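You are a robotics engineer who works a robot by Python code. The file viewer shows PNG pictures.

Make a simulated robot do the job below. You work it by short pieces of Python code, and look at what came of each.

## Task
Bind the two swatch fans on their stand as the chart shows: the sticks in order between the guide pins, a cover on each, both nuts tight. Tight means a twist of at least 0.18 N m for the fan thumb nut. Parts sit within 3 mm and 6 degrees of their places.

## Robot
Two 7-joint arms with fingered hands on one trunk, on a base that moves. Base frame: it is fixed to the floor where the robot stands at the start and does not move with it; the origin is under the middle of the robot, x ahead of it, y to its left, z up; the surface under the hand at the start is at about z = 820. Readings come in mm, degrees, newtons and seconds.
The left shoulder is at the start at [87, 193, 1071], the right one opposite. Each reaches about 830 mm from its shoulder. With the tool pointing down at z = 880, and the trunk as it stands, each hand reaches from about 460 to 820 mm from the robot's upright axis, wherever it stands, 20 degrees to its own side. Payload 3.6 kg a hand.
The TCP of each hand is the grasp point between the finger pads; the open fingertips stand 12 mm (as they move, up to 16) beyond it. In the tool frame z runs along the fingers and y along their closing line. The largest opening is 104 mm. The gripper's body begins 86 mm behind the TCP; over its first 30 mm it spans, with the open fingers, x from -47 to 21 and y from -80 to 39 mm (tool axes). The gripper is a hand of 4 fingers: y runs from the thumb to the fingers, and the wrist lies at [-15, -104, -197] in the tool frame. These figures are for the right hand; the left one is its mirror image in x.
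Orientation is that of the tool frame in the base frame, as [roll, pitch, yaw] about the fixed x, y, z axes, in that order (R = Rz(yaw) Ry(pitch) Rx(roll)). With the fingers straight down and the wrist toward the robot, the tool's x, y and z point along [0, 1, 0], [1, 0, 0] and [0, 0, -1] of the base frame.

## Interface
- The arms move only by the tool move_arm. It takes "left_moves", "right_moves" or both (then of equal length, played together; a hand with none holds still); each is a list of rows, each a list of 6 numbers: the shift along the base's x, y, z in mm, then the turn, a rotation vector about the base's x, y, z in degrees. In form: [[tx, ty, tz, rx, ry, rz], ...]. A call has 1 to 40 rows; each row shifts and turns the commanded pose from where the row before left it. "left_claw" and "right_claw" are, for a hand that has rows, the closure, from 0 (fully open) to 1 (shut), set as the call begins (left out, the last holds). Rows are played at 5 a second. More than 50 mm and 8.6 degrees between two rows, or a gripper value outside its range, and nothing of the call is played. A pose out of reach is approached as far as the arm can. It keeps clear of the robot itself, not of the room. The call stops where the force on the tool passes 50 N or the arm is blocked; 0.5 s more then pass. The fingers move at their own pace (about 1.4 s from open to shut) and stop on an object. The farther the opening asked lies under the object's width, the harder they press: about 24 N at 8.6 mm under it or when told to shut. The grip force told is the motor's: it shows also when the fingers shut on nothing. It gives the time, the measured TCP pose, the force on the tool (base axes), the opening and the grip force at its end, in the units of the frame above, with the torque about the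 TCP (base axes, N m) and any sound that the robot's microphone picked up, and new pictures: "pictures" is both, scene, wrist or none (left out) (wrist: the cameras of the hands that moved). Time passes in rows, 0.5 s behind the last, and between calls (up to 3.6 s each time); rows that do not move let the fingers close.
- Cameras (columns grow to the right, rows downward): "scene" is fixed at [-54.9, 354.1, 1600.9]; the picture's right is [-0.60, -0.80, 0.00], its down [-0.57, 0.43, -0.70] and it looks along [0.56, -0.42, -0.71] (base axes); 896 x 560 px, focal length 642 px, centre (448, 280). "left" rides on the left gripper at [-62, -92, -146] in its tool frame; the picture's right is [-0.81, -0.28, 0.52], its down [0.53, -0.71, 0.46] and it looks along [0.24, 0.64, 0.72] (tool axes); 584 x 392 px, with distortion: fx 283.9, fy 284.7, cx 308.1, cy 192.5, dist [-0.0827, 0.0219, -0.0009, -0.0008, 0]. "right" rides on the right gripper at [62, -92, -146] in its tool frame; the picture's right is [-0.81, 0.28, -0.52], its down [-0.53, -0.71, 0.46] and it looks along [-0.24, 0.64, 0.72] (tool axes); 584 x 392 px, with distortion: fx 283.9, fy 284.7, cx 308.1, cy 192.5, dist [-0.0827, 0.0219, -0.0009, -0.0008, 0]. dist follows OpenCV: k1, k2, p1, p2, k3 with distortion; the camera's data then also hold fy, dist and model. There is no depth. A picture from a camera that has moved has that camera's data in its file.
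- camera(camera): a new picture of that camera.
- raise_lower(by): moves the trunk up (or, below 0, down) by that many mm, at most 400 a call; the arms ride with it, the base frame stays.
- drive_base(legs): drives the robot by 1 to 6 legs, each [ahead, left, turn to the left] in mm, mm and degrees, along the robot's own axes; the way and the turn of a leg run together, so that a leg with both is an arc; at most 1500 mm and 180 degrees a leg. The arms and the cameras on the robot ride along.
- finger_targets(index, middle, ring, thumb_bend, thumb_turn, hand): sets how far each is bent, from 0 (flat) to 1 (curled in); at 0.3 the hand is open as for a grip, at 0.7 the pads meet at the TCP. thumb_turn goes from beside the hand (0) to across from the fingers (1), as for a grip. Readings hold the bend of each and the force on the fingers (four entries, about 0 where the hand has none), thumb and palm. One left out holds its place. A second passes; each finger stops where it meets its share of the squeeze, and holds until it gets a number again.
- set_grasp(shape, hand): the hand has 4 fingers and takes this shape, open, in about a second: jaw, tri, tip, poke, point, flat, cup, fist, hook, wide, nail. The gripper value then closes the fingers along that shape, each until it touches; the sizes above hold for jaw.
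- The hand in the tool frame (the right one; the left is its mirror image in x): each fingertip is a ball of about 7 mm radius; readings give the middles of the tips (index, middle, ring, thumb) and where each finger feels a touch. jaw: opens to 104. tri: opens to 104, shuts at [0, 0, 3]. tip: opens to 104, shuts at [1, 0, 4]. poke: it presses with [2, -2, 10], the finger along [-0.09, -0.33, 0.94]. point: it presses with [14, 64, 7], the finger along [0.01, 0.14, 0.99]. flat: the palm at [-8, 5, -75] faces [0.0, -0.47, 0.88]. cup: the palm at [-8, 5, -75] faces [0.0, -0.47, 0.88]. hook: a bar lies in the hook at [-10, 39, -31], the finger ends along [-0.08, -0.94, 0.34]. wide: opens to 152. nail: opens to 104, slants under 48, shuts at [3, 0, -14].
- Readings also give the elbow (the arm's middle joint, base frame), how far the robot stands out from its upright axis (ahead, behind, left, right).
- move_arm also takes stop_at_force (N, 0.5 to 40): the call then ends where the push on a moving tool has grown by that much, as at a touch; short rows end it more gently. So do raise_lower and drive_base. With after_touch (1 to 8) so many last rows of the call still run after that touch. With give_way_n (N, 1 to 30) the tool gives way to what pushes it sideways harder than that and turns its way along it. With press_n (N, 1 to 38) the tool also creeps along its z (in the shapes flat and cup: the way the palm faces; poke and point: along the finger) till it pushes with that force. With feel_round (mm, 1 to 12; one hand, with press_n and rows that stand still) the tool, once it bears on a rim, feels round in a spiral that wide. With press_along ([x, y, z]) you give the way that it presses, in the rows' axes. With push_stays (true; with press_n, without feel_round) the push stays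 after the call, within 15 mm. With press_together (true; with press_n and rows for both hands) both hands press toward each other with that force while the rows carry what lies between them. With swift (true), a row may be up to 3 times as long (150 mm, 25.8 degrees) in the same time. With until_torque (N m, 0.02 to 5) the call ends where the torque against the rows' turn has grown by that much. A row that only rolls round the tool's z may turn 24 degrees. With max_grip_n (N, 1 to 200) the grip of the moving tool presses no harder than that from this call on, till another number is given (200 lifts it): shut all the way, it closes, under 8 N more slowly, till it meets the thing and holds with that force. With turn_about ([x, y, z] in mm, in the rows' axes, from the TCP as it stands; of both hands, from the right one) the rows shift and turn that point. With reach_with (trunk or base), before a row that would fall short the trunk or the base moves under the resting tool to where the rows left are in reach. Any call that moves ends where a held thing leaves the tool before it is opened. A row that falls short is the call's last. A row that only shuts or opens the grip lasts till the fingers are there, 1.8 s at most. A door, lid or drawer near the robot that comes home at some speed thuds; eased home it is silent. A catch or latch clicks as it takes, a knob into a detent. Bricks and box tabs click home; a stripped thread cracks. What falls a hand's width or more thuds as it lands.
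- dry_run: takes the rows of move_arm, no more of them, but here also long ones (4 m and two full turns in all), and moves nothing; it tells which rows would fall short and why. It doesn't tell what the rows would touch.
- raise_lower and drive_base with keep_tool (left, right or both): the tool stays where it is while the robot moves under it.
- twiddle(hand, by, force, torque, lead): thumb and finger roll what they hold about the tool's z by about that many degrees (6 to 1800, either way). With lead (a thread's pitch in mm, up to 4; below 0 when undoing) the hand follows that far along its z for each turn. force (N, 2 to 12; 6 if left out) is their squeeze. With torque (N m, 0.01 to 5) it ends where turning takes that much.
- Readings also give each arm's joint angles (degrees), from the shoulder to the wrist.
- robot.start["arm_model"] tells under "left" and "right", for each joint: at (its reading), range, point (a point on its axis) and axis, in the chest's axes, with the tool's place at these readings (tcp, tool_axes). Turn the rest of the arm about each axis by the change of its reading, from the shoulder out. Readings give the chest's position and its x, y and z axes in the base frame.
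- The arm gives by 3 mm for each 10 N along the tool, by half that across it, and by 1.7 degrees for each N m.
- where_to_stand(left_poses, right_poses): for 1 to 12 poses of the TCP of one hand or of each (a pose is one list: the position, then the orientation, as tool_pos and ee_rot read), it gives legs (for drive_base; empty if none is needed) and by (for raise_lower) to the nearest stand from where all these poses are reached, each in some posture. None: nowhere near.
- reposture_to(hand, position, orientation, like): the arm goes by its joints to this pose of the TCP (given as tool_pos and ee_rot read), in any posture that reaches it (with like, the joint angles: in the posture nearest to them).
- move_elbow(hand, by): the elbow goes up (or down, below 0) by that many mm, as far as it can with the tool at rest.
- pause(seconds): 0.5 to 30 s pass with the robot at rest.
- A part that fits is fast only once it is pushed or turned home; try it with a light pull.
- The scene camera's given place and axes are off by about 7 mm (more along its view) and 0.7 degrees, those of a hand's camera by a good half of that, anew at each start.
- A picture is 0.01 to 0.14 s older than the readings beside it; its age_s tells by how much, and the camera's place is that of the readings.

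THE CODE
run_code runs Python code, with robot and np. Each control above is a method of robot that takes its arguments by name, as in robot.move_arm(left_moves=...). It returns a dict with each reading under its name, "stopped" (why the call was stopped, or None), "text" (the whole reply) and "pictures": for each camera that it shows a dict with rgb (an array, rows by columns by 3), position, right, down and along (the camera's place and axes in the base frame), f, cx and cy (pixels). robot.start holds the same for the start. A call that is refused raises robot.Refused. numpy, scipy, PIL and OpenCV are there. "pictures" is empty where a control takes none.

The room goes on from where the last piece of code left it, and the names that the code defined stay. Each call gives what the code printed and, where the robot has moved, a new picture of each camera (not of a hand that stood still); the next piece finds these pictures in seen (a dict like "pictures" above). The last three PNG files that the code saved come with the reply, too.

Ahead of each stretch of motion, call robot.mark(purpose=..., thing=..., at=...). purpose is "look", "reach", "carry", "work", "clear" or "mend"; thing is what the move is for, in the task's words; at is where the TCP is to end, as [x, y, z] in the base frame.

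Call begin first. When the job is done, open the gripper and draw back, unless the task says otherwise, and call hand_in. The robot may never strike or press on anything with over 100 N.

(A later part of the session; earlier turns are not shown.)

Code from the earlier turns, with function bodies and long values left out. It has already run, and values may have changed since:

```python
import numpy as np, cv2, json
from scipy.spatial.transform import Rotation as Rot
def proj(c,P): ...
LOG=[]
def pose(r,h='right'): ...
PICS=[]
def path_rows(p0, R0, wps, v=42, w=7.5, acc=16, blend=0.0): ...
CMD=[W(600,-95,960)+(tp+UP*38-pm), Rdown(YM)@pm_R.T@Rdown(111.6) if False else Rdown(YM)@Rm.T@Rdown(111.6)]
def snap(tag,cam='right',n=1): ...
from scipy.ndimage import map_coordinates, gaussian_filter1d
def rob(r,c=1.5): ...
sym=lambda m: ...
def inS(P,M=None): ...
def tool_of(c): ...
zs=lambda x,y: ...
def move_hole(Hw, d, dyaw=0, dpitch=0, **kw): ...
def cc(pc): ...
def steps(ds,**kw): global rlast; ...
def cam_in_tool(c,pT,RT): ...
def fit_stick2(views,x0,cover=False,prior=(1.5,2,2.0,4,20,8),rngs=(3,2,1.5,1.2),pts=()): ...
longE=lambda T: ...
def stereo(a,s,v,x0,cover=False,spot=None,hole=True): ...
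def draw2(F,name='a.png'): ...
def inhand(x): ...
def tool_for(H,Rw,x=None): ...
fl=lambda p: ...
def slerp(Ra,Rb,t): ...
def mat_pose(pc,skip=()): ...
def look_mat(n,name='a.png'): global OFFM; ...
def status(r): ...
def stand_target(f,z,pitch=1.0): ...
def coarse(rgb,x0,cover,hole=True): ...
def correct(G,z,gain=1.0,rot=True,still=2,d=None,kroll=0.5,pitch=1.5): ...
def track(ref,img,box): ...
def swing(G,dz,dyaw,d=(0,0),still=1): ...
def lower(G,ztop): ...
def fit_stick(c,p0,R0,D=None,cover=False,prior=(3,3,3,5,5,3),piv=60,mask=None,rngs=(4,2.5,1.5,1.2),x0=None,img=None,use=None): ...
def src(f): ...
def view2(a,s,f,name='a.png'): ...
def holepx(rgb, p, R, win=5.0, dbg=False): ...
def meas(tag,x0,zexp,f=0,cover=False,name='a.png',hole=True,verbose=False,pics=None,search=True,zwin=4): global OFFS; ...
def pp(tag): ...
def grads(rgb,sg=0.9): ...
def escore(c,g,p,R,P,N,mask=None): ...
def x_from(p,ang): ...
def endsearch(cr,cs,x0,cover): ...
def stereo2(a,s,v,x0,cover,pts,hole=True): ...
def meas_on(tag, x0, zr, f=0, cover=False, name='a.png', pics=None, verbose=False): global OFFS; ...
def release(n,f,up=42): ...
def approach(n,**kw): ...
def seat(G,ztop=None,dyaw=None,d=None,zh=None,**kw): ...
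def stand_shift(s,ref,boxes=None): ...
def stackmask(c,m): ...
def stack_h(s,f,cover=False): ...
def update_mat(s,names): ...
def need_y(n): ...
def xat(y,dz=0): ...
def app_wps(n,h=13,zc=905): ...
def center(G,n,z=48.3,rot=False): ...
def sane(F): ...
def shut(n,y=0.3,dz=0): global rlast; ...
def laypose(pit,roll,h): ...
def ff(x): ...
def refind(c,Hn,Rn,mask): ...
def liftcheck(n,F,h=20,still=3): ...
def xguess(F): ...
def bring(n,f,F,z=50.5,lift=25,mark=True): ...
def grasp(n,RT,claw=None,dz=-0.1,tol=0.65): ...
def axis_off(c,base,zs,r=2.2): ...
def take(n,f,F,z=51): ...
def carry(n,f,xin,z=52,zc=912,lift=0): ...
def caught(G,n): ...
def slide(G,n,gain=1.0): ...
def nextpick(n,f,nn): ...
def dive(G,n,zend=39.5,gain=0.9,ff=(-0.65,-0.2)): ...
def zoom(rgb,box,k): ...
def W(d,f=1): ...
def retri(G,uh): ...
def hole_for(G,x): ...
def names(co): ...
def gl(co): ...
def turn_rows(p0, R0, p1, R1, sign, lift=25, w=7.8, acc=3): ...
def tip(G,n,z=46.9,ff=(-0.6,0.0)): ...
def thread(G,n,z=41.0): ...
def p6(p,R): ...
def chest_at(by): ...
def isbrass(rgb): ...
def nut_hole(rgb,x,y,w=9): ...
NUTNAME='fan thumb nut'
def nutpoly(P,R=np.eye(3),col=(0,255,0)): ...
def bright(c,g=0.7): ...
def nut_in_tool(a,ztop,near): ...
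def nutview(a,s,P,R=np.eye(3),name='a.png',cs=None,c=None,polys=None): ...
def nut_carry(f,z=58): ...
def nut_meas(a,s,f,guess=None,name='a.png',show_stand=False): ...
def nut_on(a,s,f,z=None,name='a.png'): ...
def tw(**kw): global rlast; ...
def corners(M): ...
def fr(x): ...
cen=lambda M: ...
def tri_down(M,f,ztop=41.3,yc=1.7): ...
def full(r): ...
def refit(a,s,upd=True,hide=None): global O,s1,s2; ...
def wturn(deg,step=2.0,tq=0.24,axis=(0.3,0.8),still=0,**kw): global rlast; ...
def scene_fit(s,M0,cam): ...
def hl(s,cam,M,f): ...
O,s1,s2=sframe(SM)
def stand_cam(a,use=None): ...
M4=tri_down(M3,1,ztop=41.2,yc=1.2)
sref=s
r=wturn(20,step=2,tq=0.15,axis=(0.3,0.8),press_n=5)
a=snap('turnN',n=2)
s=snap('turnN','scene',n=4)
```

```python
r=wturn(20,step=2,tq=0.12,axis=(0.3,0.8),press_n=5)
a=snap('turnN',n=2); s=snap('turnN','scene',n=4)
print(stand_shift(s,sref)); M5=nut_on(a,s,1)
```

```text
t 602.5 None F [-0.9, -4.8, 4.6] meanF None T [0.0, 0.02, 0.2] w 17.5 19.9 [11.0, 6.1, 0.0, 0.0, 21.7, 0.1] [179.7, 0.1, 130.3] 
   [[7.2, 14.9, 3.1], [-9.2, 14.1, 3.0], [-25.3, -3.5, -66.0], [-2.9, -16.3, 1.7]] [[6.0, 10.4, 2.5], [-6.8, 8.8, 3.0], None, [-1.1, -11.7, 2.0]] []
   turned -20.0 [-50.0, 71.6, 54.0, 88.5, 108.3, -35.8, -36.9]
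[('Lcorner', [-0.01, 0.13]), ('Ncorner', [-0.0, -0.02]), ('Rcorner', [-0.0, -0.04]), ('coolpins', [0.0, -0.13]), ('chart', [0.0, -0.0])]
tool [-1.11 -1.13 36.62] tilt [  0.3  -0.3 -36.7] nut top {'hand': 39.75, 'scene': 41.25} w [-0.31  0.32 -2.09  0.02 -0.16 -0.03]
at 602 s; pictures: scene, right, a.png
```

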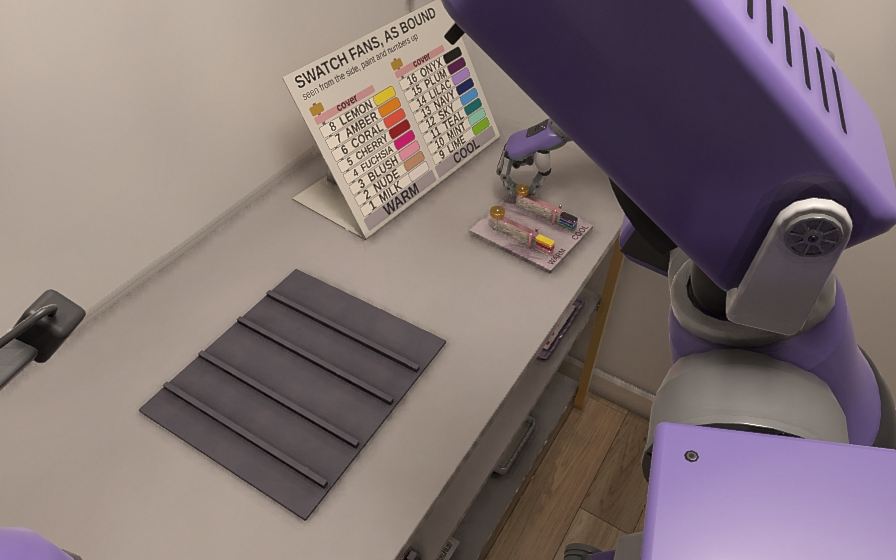

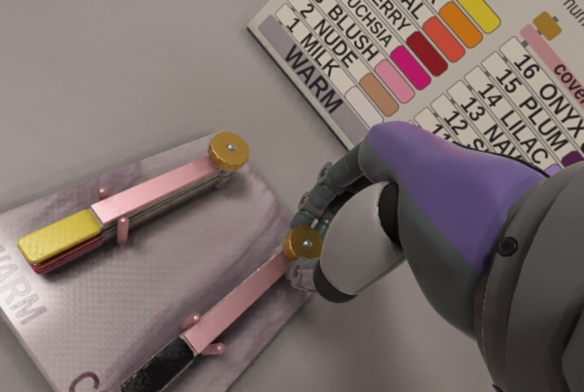

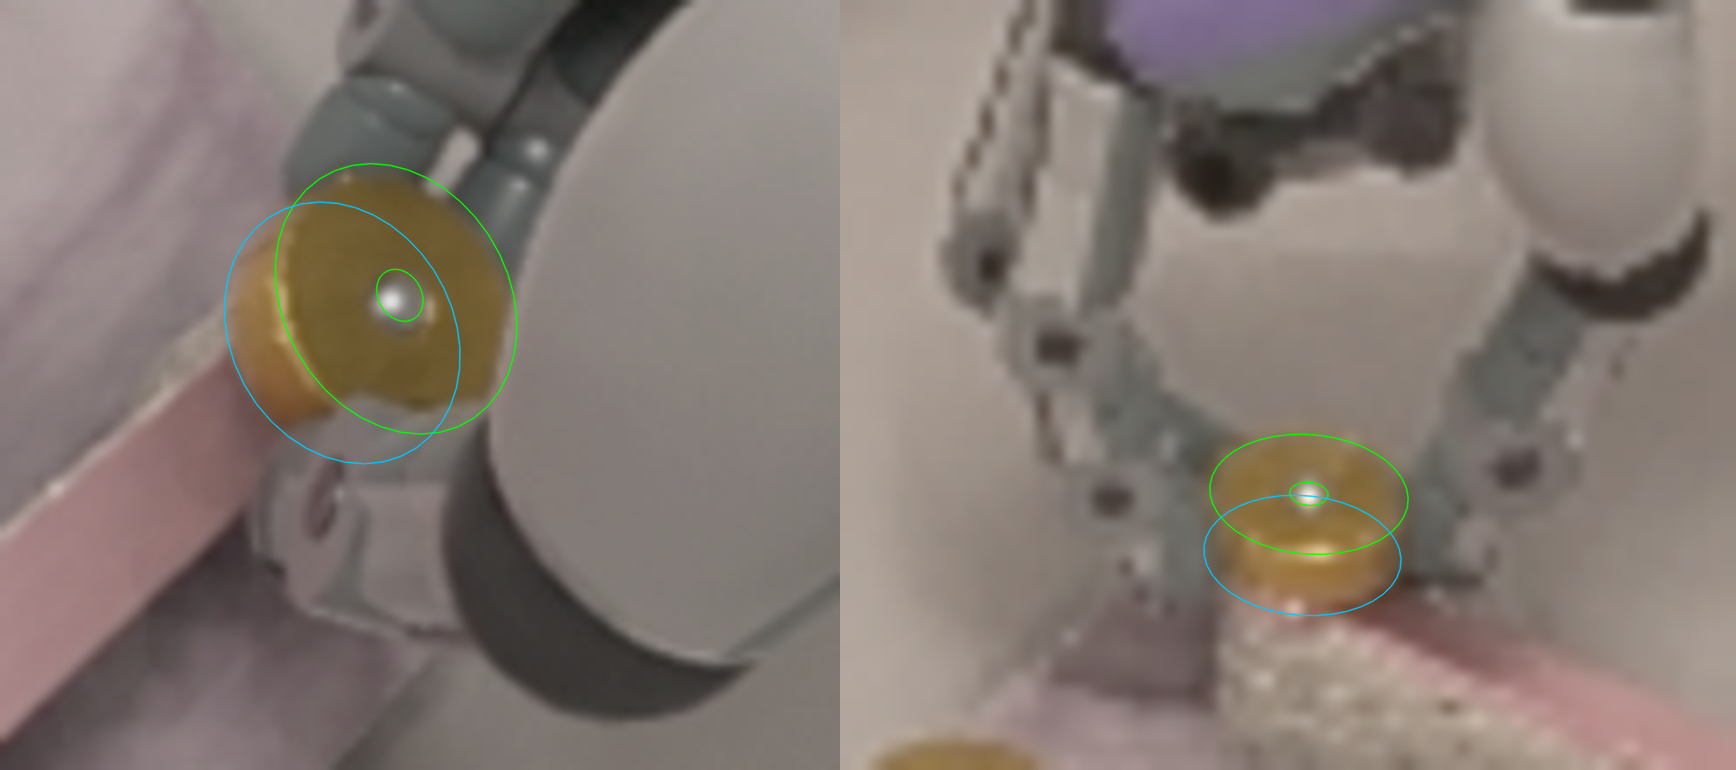

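```python
Ts=[];Fs=[]
for i in range(4):
    r=robot.pause(seconds=0.5); rlast=r; Ts.append(r['right_wrist_torque']); Fs.append(r['right_ft_force'])
print(np.array(Ts)); print(np.mean(Ts,0),np.mean(Fs,0)); full(r)
print(r['text'][:1800])
```

```text
[[-0.01  0.03  0.24]
 [-0.02  0.    0.21]
 [ 0.   -0.02  0.23]
 [-0.02  0.02  0.23]]
[-0.0125  0.0075  0.2275] [ 0.2 -5.9  4.2]
t 604.5 None F [0.5, -6.8, 3.7] meanF [0.57, -5.91, 4.11] T [-0.02, 0.02, 0.23] w 17.6 20.3 [11.6, 6.5, 0.0, 0.0, 23.5, 0.0] [179.7, 0.1, 130.3] 
   [[7.2, 14.9, 3.1], [-8.5, 13.3, 3.5], [-25.3, -3.5, -66.0], [-1.9, -17.2, 1.9]] [[6.4, 10.6, 3.6], [-6.0, 9.1, 2.5], None, [-0.5, -12.1, 1.9]] []
t: 604.5
left_tool_pos: [232.7, 494.3, 1223.6]
left_ee_rot: [179.8, 0.1, 125.7]
left_ft_force: [0.5, -0.2, 0.8]
left_mean force: [0.06, -0.14, -0.48]
left_wrist_torque: [-0.02, 0.01, 0.01]
left_width: 103.5
left_grasp_force: 0.2
left_shape: jaw
left_bend: [0.3, 0.3, 0.3, 0.3, 0.97]
left_finger forces: [0.0, 0.0, 0.0, 0.0, 0.0, 0.1]
left_fingertips: [[-6.1, 57.8, 3.1], [11.1, 58.9, 4.1], [28.2, 60.5, 0.2], [-0.1, -59.1, 2.3]]
left_joint angles: [99.8, 53.3, -24.0, 105.3, 65.9, -114.9, 29.5]
left_elbow: [-30.9, 457.8, 1186.8]
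right_tool_pos: [635.8, -317.7, 867.2]
right_ee_rot: [179.7, 0.1, 130.3]
right_ft_force: [0.5, -6.8, 3.7]
right_mean force: [0.57, -5.91, 4.11]
right_wrist_torque: [-0.02, 0.02, 0.23]
right_width: 17.6
right_grasp_force: 20.3
right_shape: tri
right_bend: [0.64, 0.66, 1.0, 0.62, 1.0]
right_finger forces: [11.6, 6.5, 0.0, 0.0, 23.5, 0.0]
right_fingertips: [[7.2, 14.9, 3.1], [-8.5, 13.3, 3.5], [-25.3, -3.5, -66.0], [-1.9, -17.2, 1.9]]
right_touch: [[6.4, 10.6, 3.6], [-6.0, 9.1, 2.5], -, [-0.5, -12.1, 1.9]]
right_joint angles: [-49.9, 71.6, 54.0, 88.4, 108.4, -35.8, -37.1]
right_elbow: [301.1, -453.9, 1171.5]
trunk travel left (down, up): [-439.0, 98.0]
robot x, y, heading: [16.3, -47.5, 36.3]
stands out: [566.0, 260.0, 513.0, 672.0]
chest position: [53.0, -21.1, 1214.6]
chest axes: [[0.7379, 0.5319, -0.4154], [-0.5846, 0.8113, 0.0002], [0.3372, 0.2427, 0.9096]]
at 604 s; pictures: scene
```

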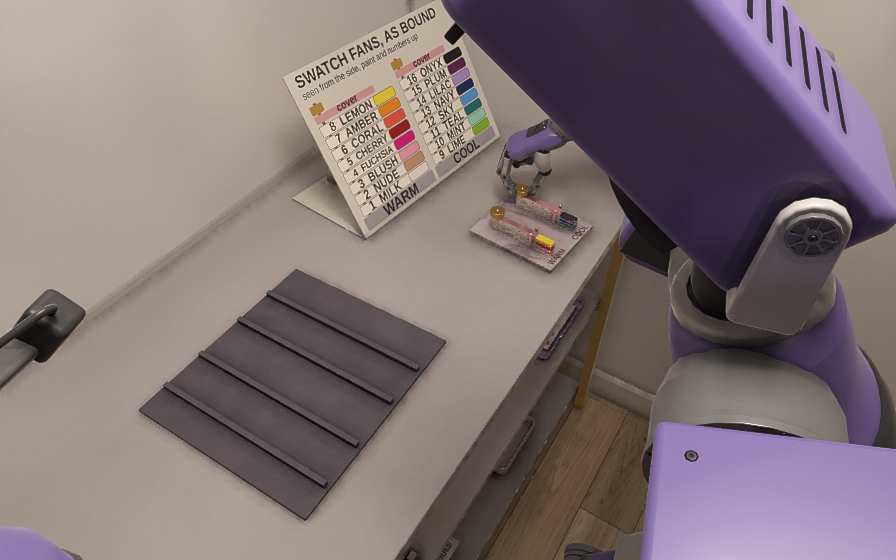

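```python
CMD[0],CMD[1]=pose(rlast)
ax=CMD[1]@np.array([0.3,0.5,0.]); y0=rlast['right_ee_rot'][2]
r=robot.move_arm(right_moves=[[0,-0.12,0,0,0,-2]]*4+[[0.]*6]*2,until_torque=0.09,turn_about=[float(v) for v in ax],press_n=4); rlast=r; CMD[0],CMD[1]=pose(r); full(r)
Ts=[r['right_wrist_torque']]
for i in range(2):
    r=robot.pause(seconds=0.5); rlast=r; Ts.append(r['right_wrist_torque'])
print(np.array(Ts),np.mean(Ts,0)); full(r)
a=snap('turnN',n=2); s=snap('turnN','scene',n=4)
print(stand_shift(s,sref)); M5=nut_on(a,s,1)
```

```text
t 607.0 None F [2.1, -10.0, 4.2] meanF [1.51, -6.68, 3.71] T [0.01, -0.01, 0.21] w 17.6 20.1 [12.5, 4.0, 0.0, 0.0, 22.0, 0.0] [179.8, 0.2, 122.0] 
   [[9.3, 15.8, 4.0], [-9.8, 10.9, 2.1], [-25.3, -3.5, -66.0], [-0.6, -15.9, 1.4]] [[7.0, 11.7, 3.5], [-6.5, 8.9, 2.1], None, [0.7, -11.4, 2.4]] []
[[ 0.01 -0.01  0.21]
 [ 0.03  0.02  0.19]
 [ 0.06 -0.02  0.22]] [ 0.03333333 -0.00333333  0.20666667]
t 608.0 None F [1.7, -7.9, 4.1] meanF [1.91, -8.67, 3.33] T [0.06, -0.02, 0.22] w 17.2 20.1 [15.0, 5.6, 0.1, 0.0, 21.9, 0.1] [179.7, 0.2, 122.0] 
   [[10.3, 16.1, 3.9], [-10.2, 11.8, 2.0], [-25.3, -3.5, -66.0], [-0.5, -14.6, 2.2]] [[8.2, 13.3, 3.7], [-4.9, 7.6, 2.1], None, [2.1, -11.1, 2.0]] []
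[('Lcorner', [-0.13, 0.59]), ('Ncorner', [-0.0, 0.07]), ('Rcorner', [-0.6, 0.22]), ('coolpins', [-0.05, 0.04]), ('chart', [-0.0, -0.05])]
tool [-0.91 -4.69 36.14] tilt [  0.1  -0.4 -45.1] nut top {'hand': 40.5, 'scene': 40.25} w [-0.85 -0.43 -1.75 -0.08 -0.06 -0.11]
at 608 s; pictures: scene, right, a.png
```

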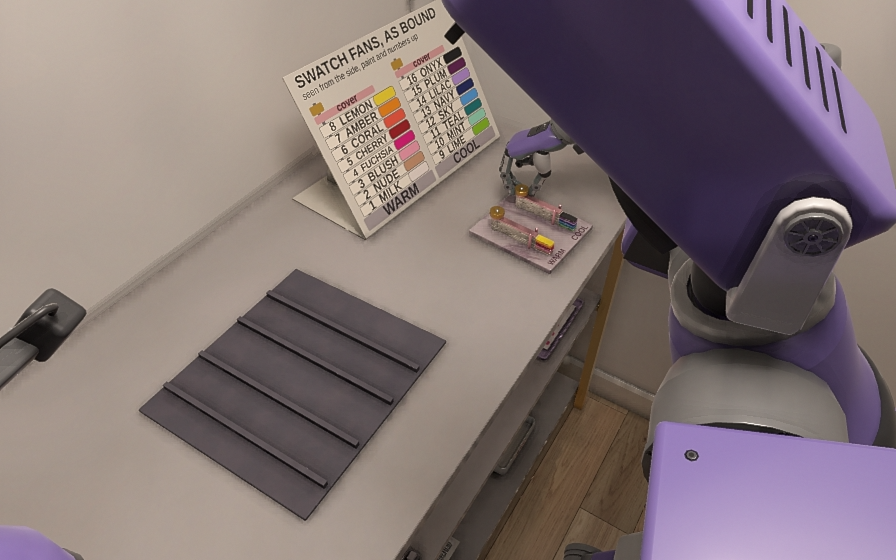

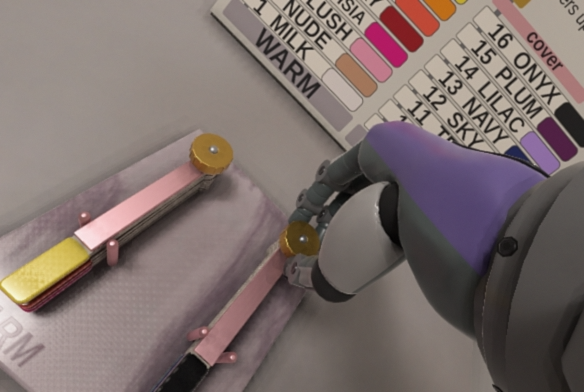

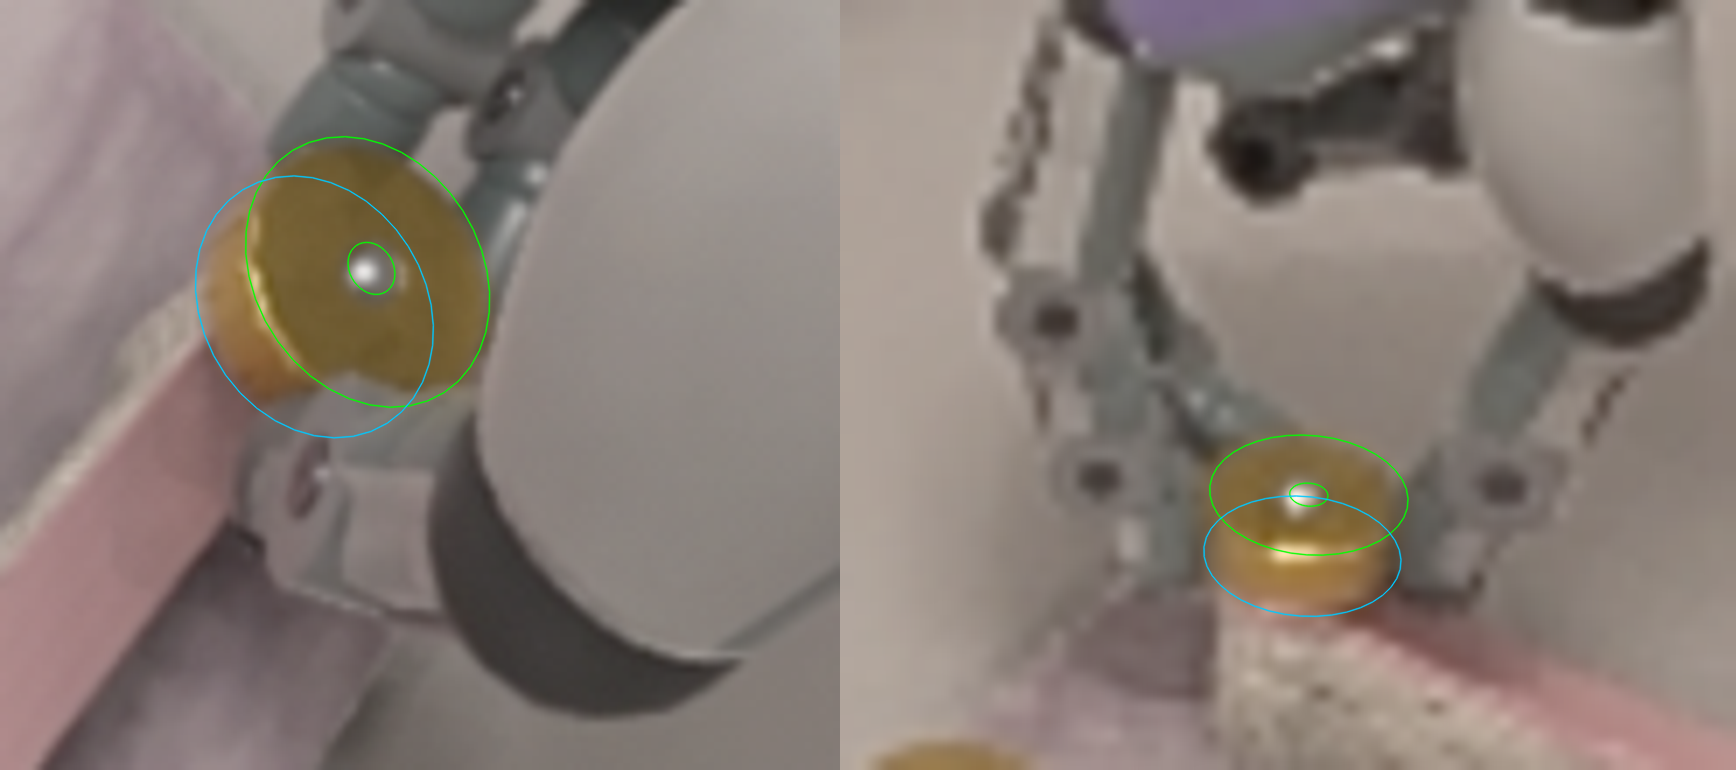

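```python
T0=np.array([l['r']['right_wrist_torque'] for l in LOG[-60:] if np.linalg.norm(l['r']['right_ft_force'])<1.5])
print(len(T0),T0.mean(0),T0.std(0)); print(T0[-12:,2])
pics=[p for p in PICS[-30:] if p['cam']=='right' and p['tag'] in('atN','gripN','turnN')][-6:]
print([(p['tag'],round(np.degrees(np.arctan2(p['R'][1,0],p['R'][0,0])),1)) for p in pics])
tiles=[]
for p in pics:
    im=p['c']['rgb'][215:272,275:335].astype(np.float32)
    g=im.mean(2); g=cv2.resize(g,None,fx=6,fy=6,interpolation=cv2.INTER_CUBIC)
    hp=cv2.GaussianBlur(g,(0,0),4)-cv2.GaussianBlur(g,(0,0),16)
    tiles.append(np.clip(128+hp*22,0,255).astype(np.uint8))
from PIL import Image
Image.fromarray(np.vstack([np.hstack(tiles[:3]),np.hstack(tiles[3:6])])).save('b.png')
```

```text
55 [-0.00072727 -0.00236364  0.00363636] [0.01827612 0.01897018 0.02330537]
[-0.01  0.05  0.01  0.03  0.02  0.02  0.02 -0.03  0.07  0.01  0.02 -0.01]
[('atN', np.float64(-170.2)), ('gripN', np.float64(-170.2)), ('turnN', np.float64(170.5)), ('turnN', np.float64(150.3)), ('turnN', np.float64(130.3)), ('turnN', np.float64(122.0))]
at 608 s; pictures: b.png
```

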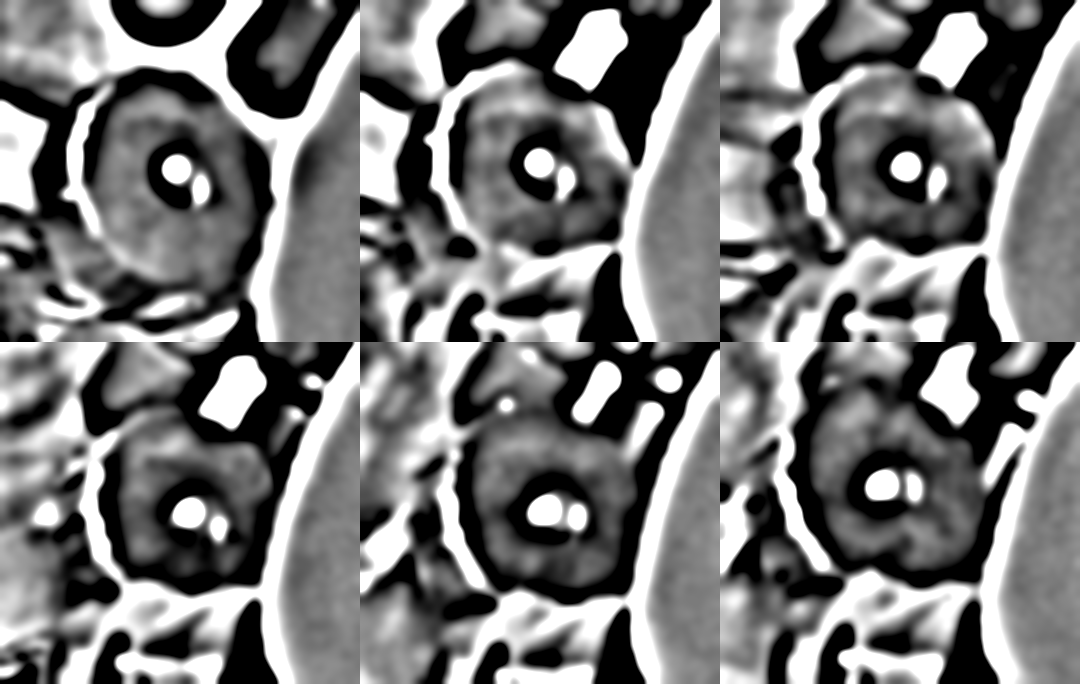

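```python
for p in pics: print(p['tag'],p['p'],round(np.degrees(np.arctan2(p['R'][1,0],p['R'][0,0])),1))
p0,R0=pose(rlast); CMD[0],CMD[1]=p0,R0
p170=pics[2]['p']; R170=Rot.from_euler('xyz',[180,0,175],degrees=True).as_matrix()
pt=np.array([p170[0]-0.2,p170[1]+0.3,869.8]); print('from',p0,'to',pt)
rows=[[0.1,-0.4,0.2,0,0,0],[0.1,-0.5,0.6,0,0,0],[0,-0.3,1.0,0,0,0]]
p1=p0+np.sum(np.array(rows)[:,:3],0)
rows+=path_rows(p1,R0,[(pt,R170)],10,7.0,5)+[[0.]*6]
print(np.round(rows,2)); print(robot.dry_run(right_moves=rows)['text'][:400])
robot.mark(purpose='work',thing=NUTNAME,at=fl(pt))
r=robot.move_arm(right_moves=rows,right_claw=0.655); rlast=r; CMD[0],CMD[1]=pt,R170; full(r); status(r)
a=snap('atN',n=3); s=snap('atN','scene',n=4)
print(stand_shift(s,sref)); M6=nut_on(a,s,1)
```

```text
atN [ 633.6 -316.6  870.1] -170.2
gripN [ 634.9 -317.7  869.6] -170.2
turnN [ 634.7 -317.5  867.6] 170.5
turnN [ 634.4 -317.3  867.3] 150.3
turnN [ 633.5 -317.8  867.4] 130.3
turnN [ 635.6 -319.8  866.7] 122.0
from [ 635.6 -319.8  866.7] to [ 634.5 -317.2  869.8]
[[ 0.1  -0.4   0.2   0.    0.    0.  ]
 [ 0.1  -0.5   0.6   0.    0.    0.  ]
 [ 0.   -0.3   1.    0.    0.    0.  ]
 [-0.05  0.14  0.05 -0.01  0.01  1.94]
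 [-0.13  0.37  0.13 -0.02  0.03  5.17]
 [-0.16  0.46  0.16 -0.02  0.04  6.46]
 [-0.16  0.46  0.16 -0.02  0.04  6.46]
 [-0.16  0.46  0.16 -0.02  0.04  6.46]
 [-0.16  0.46  0.16 -0.02  0.04  6.46]
 [-0.16  0.46  0.16 -0.02  0.04  6.46]
 [-0.16  0.46  0.16 -0.02  0.04  6.46]
 [-0.13  0.37  0.13 -0.02  0.03  5.17]
 [-0.05  0.14  0.05 -0.01  0.01  1.94]
 [ 0.    0.    0.    0.    0.    0.  ]]
every row is in reach
right fingertips at the last pose, as now bent (base frame): [[624.0, -298.0, 864.0], [643.0, -304.0, 866.0], [658.0, -320.0, 934.0], [632.0, -329.0, 867.0]]
t 613.2 None F [0.0, 0.0, -0.3] meanF None T [-0.01, 0.0, -0.02] w 36.0 0.1 [0.0, 0.0, 0.1, 0.0, 0.0, 0.0] [-179.6, -0.3, 174.8] 
   [[9.6, 24.9, 3.7], [-7.7, 24.4, 3.8], [-25.0, -7.2, -55.7], [-0.5, -26.5, 3.2]] None []
t 613.2 None q [-22.1, 87.9, 18.3, 62.6, 143.5, -64.4, -98.9] F [0.0, 0.0, -0.3] w 36.0 [0.0, 0.0, 0.1, 0.0, 0.0, 0.0] err [-2.3  3.4 -2.3]
[('Lcorner', [-0.1, 0.58]), ('Ncorner', [-0.02, 0.16]), ('Rcorner', [-0.29, 0.19]), ('coolpins', [-0.31, 0.37]), ('chart', [0.0, -0.0])]
tool [-1.25  2.01 37.83] tilt [-0.3  0.3  8.1] nut top {'hand': 41.0, 'scene': 40.5} w [ 0.22 -0.14 -0.99  0.09 -0.09  0.24]
at 613 s; pictures: scene, right, a.png
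```

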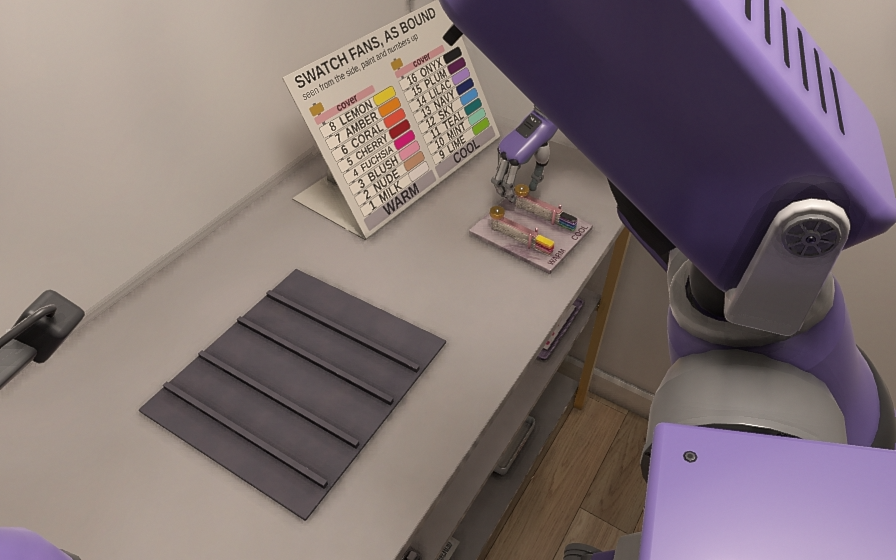

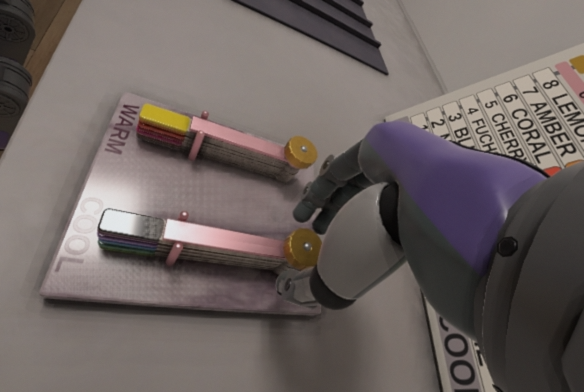

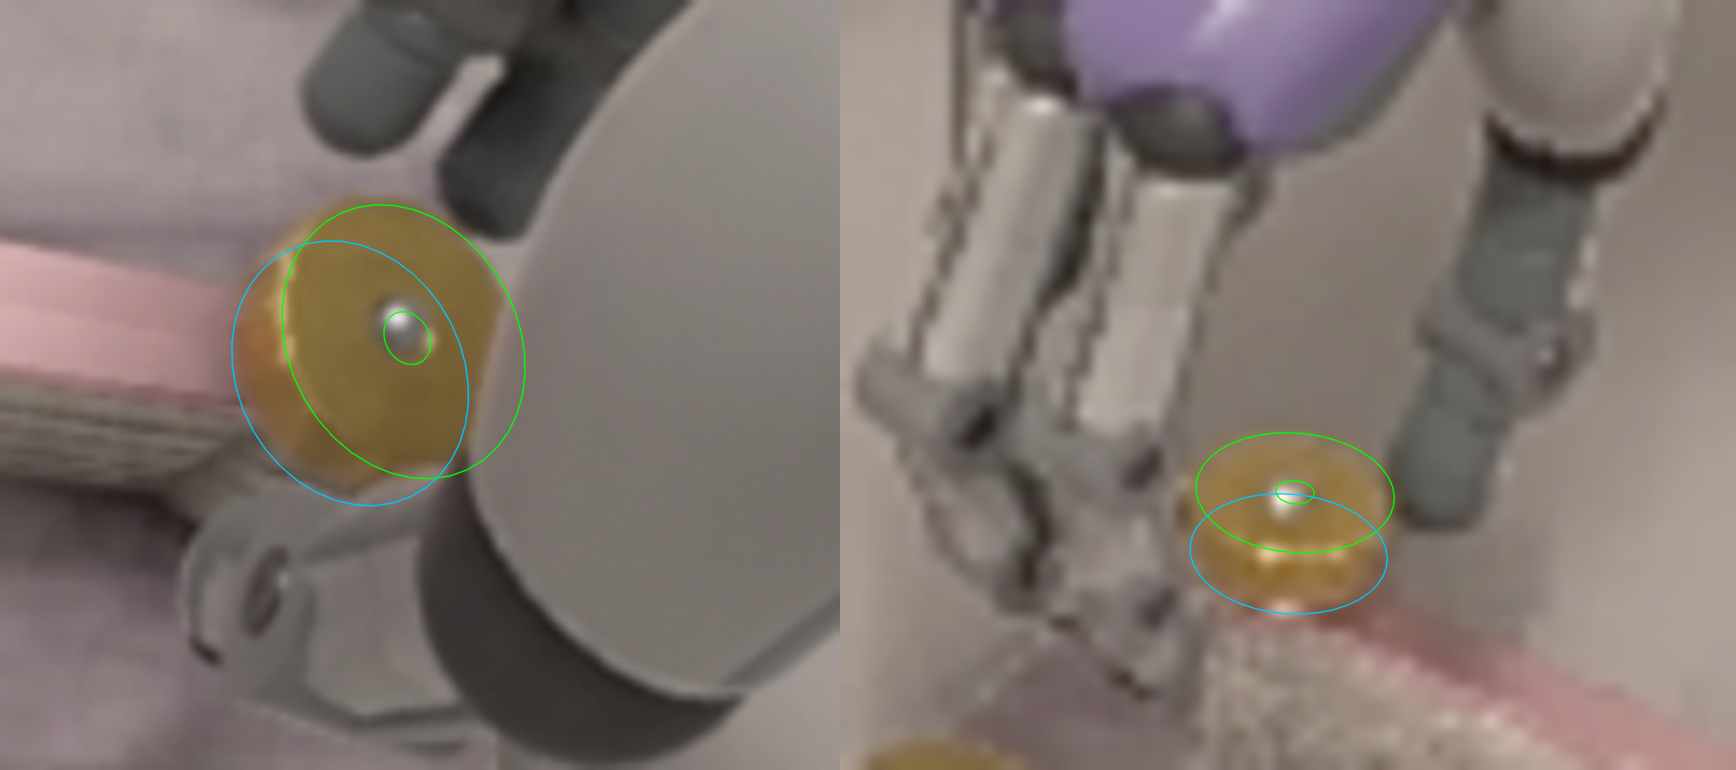

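```python
def nut_xy(M,f=1,z=41.1):
    c=M['cf']; f_=c['rgb'].astype(np.float32); B=((f_[...,0]+f_[...,1])/2-f_[...,2])/(f_.sum(-1)/3+8)
    th=np.linspace(0,2*np.pi,24,endpoint=False); dirs=np.c_[np.cos(th),np.sin(th),0*th]; best=None
    for dx in np.arange(-4,4.01,0.1):
        for dy in np.arange(-4,4.01,0.1):
            P=W([dx,dy,z],f); u=proj(c,np.vstack([P+1.6*dirs,P+3.8*dirs])); b=map_coordinates(B,[u[:,1],u[:,0]],order=1)
            sc=b[24:].mean()-b[:24].mean()
            if best is None or sc>best[0]: best=(sc,dx,dy,proj(c,P[None])[0])
    return best
for M in (M4,M6):
    b=nut_xy(M); print(np.round(b[0],2),np.round(b[1:3],2),np.round(b[3],1),'tool',np.round(M['tool'],2),'rel',np.round(M['tool'][:2]-b[1:3],2))
b=nut_xy(M6); b4=nut_xy(M4)
rel=M6['tool'][:2]-np.array(b[1:3]); want=M4['tool'][:2]-np.array(b4[1:3])+[0.1,-0.1]
d=want-rel; dw=d[0]*s1+d[1]*s2+np.array([0,0,2.3]); print('shift',np.round(d,2),np.round(dw,2))
assert np.linalg.norm(dw)<5.5
CMD[0],CMD[1]=pose(rlast); pb=CMD[0].copy()
r=robot.move_arm(right_moves=[[*map(float,dw*0.6),0,0,0],[*map(float,dw*0.4),0,0,0],[0.]*6]); rlast=r; CMD[0]=pb+dw; status(r)
a=snap('atN',n=3); s=snap('atN','scene',n=4); M7=nut_on(a,s,1); b=nut_xy(M7); print(np.round(b[1:3],2),np.round(b[3],1),'rel',np.round(M7['tool'][:2]-b[1:3],2),'want',want)
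```

```text
0.47 [0.2 0.1] [304.4 243.8] tool [-0.2  -1.76 41.49] rel [-0.4  -1.86]
0.47 [-0.7  1. ] [307. 246.] tool [-1.25  2.01 37.83] rel [-0.55  1.01]
shift [ 0.25 -2.97] [ 1.09 -2.77  2.3 ]
t 614.1 None q [-21.9, 87.9, 18.5, 61.8, 143.3, -65.2, -99.0] F [-0.1, -0.4, -0.2] w 36.0 [0.0, 0.0, 0.1, 0.0, 0.0, 0.0] err [ 0.4 -0.3  0.7]
tool [-1.19 -1.43 40.53] tilt [-0.2  0.3  8. ] nut top {'hand': 41.5, 'scene': 40.5} w [-0.3  -0.35 -1.73  0.11 -0.05  0.15]
[-0.5  1. ] [304.9 242.3] rel [-0.69 -2.43] want [-0.3        -1.95641049]
at 614 s; pictures: scene, right, a.png
```

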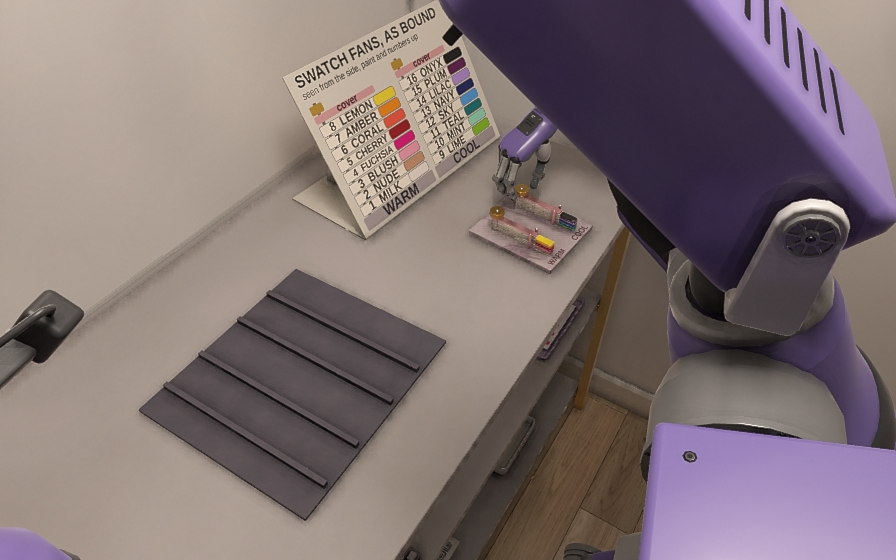

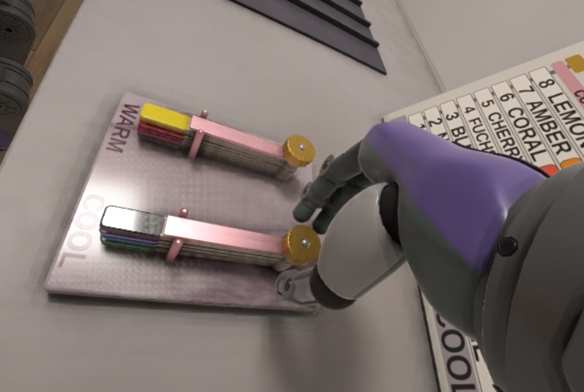

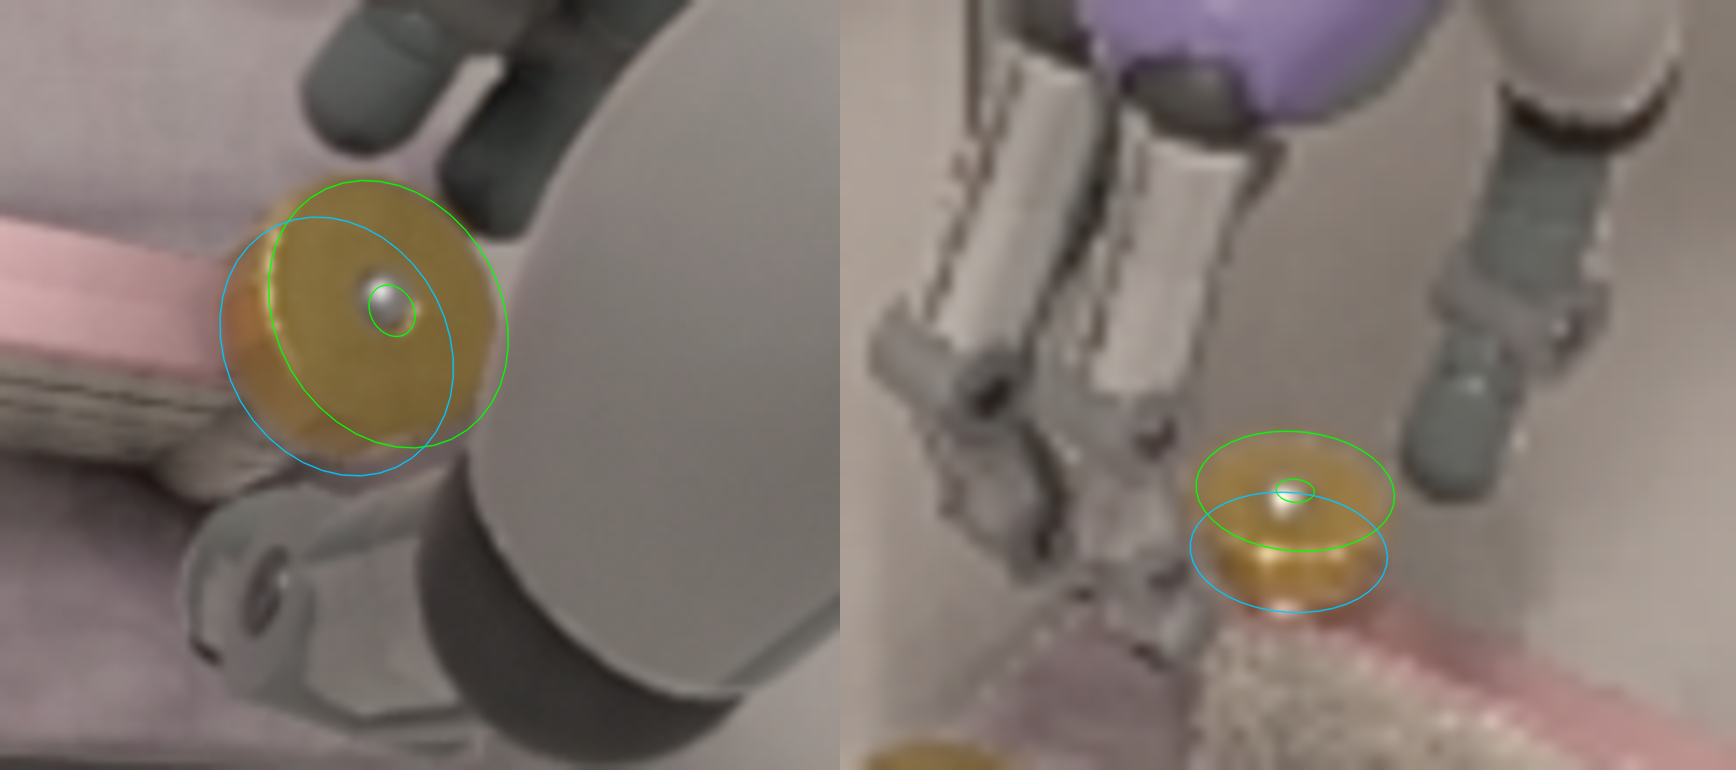

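```python
r=robot.move_arm(right_moves=[[0.]*6]*5,right_claw=1.0,max_grip_n=26); rlast=r; full(r)
CMD[0],CMD[1]=pose(r)
sref=snap('gripN','scene',n=4)
if np.linalg.norm(r['right_ft_force'][:2])<7 and r['right_width']>14:
    r=wturn(16,step=2,tq=0.27,axis=(0.0,1.0),press_n=6,still=2)
a=snap('turnN',n=2); s=snap('turnN','scene',n=4)
print(stand_shift(s,sref)); M8=nut_on(a,s,1)
```

```text
t 616.3 None F [1.2, 1.4, -0.1] meanF [0.49, 1.43, 0.08] T [0.06, 0.03, 0.04] w 15.0 24.3 [13.7, 10.3, 0.0, 0.0, 19.6, 0.1] [-179.6, -0.4, 175.0] 
   [[7.7, 15.5, 4.9], [-9.3, 14.5, 3.2], [-24.9, -5.3, -64.7], [-0.9, -16.2, 2.1]] [[7.1, 12.0, 5.0], [-7.0, 11.4, 2.7], None, [1.0, -12.1, 1.9]] []
t 619.3 None F [1.9, -0.1, 5.9] meanF [1.06, 0.35, 5.96] T [0.03, 0.0, 0.17] w 15.1 24.4 [15.4, 9.1, 0.0, 0.1, 24.7, 0.1] [-179.8, -0.1, 159.3] 
   [[9.6, 13.8, 4.1], [-8.9, 13.9, 3.1], [-25.0, -3.9, -65.0], [-0.2, -17.3, 2.0]] [[7.9, 10.9, 3.4], [-6.8, 10.3, 3.1], None, [1.0, -12.7, 1.9]] []
   turned -15.7 [-26.8, 76.8, 36.4, 71.8, 124.8, -58.6, -76.8]
[('Lcorner', [0.0, 0.0]), ('Ncorner', [0.0, -0.02]), ('Rcorner', [0.0, 0.01]), ('coolpins', [0.0, 0.0]), ('chart', [0.0, -0.01])]
tool [-0.15 -0.93 39.03] tilt [-0.3  0.  -7.5] nut top {'hand': 40.0, 'scene': 40.5} w [-0.47 -0.68 -2.47 -0.2  -0.05  0.17]
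at 619 s; pictures: scene, right, a.png
```

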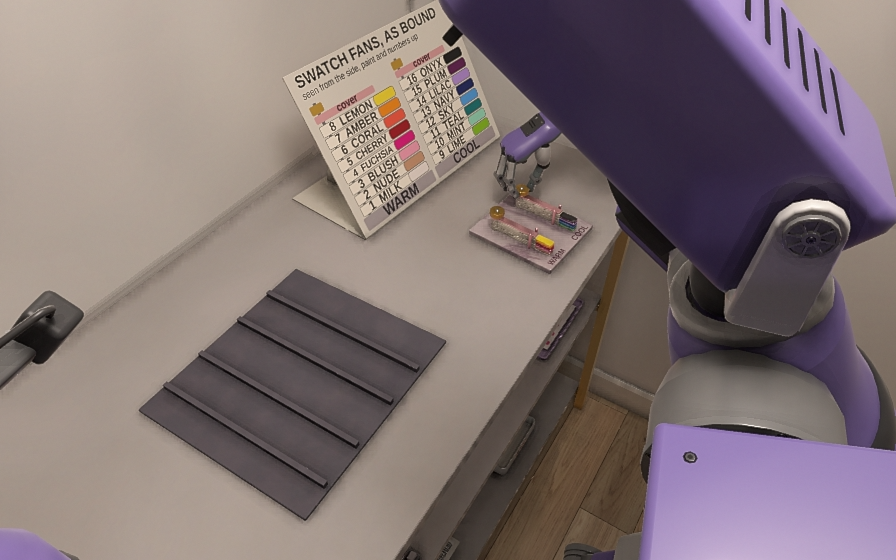

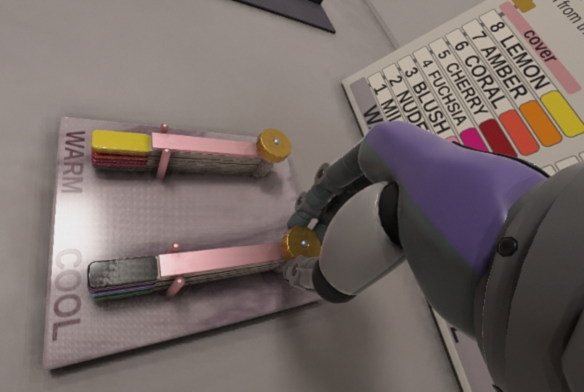

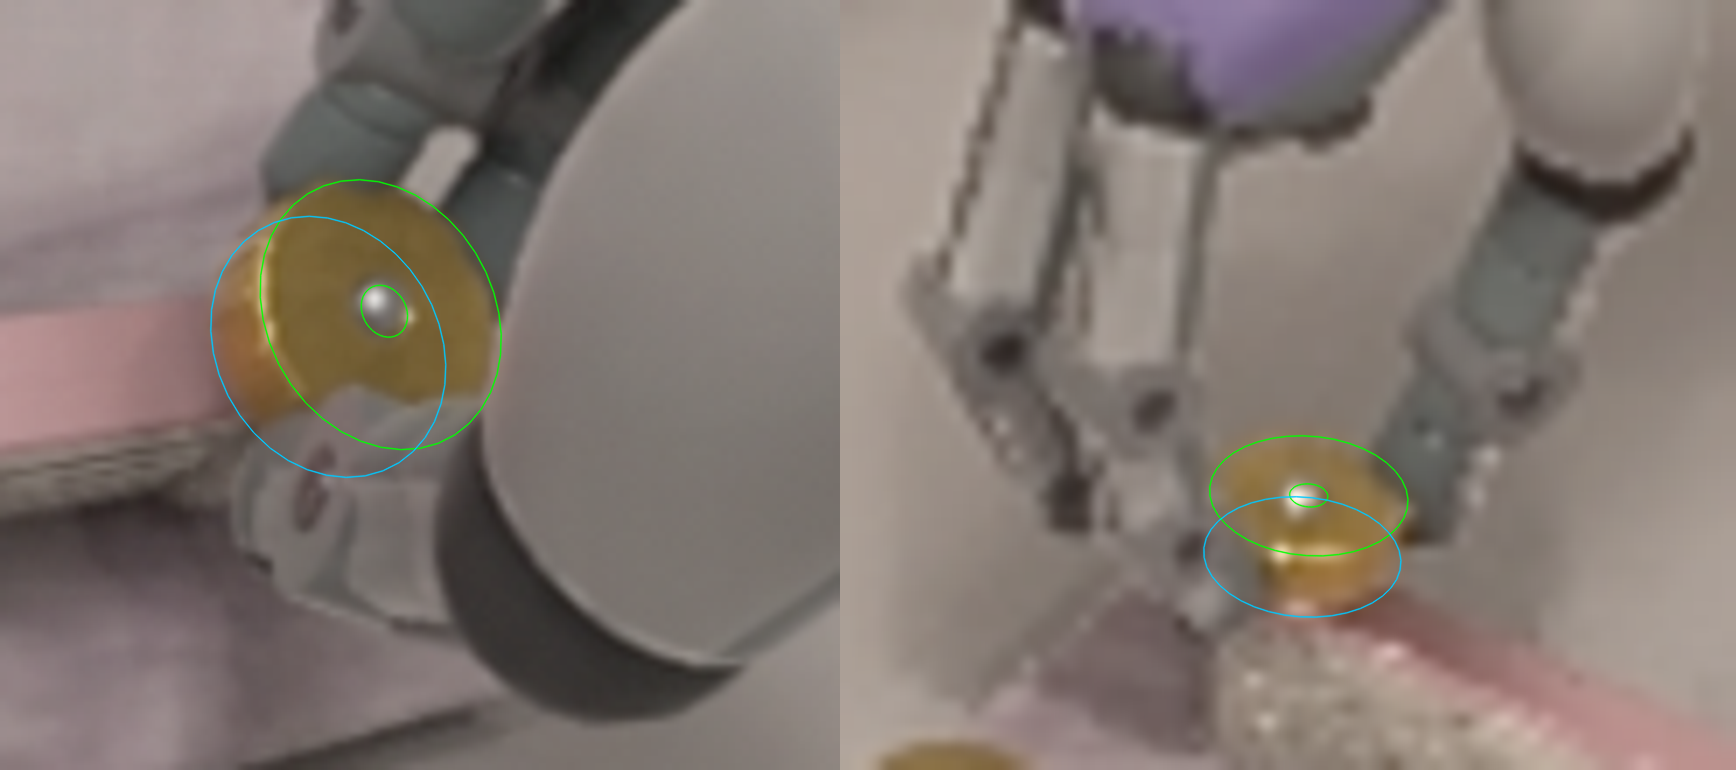

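```python
r=wturn(16,step=2,tq=0.13,axis=(0.3,0.8),press_n=6,still=2)
Ts=[r['right_wrist_torque']]
for i in range(2):
    r=robot.pause(seconds=0.5); rlast=r; Ts.append(r['right_wrist_torque'])
print(np.array(Ts),np.mean(Ts,0)); full(r)
a=snap('turnN',n=2); s=snap('turnN','scene',n=4)
print(stand_shift(s,sref)); M8=nut_on(a,s,1)
```

```text
t 621.5 None F [1.5, -1.5, 7.2] meanF [2.07, -1.01, 7.04] T [0.01, 0.06, 0.2] w 15.5 24.0 [15.6, 9.0, 0.0, 0.0, 25.2, 0.1] [179.9, 0.1, 143.4] 
   [[9.6, 13.8, 4.1], [-8.9, 13.9, 3.1], [-25.0, -3.9, -65.0], [-0.1, -17.3, 2.3]] [[7.8, 10.8, 3.3], [-6.7, 8.7, 2.6], None, [2.1, -13.3, 2.2]] []
   turned -15.9 [-33.6, 71.0, 45.4, 81.6, 112.8, -48.9, -55.3]
[[0.01 0.06 0.2 ]
 [0.02 0.03 0.15]
 [0.03 0.03 0.2 ]] [0.02       0.04       0.18333333]
t 622.5 None F [3.0, -0.6, 6.2] meanF [2.31, -1.14, 6.42] T [0.03, 0.03, 0.2] w 14.6 23.8 [15.9, 8.5, 0.1, 0.1, 25.2, 0.0] [179.9, 0.1, 143.4] 
   [[9.6, 13.8, 4.1], [-9.5, 12.3, 3.2], [-25.0, -3.9, -65.0], [-0.1, -17.3, 2.3]] [[8.0, 10.9, 4.4], [-6.9, 9.9, 2.9], None, [1.6, -13.7, 2.0]] []
[('Lcorner', [0.0, 0.01]), ('Ncorner', [0.0, -0.02]), ('Rcorner', [0.0, 0.04]), ('coolpins', [-0.0, 0.0]), ('chart', [0.0, -0.01])]
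tool [-0.23 -1.79 38.96] tilt [ -0.1  -0.3 -23.4] nut top {'hand': 39.75, 'scene': 40.25} w [-0.59 -0.63 -2.49 -0.14 -0.14  0.15]
at 623 s; pictures: scene, right, a.png
```

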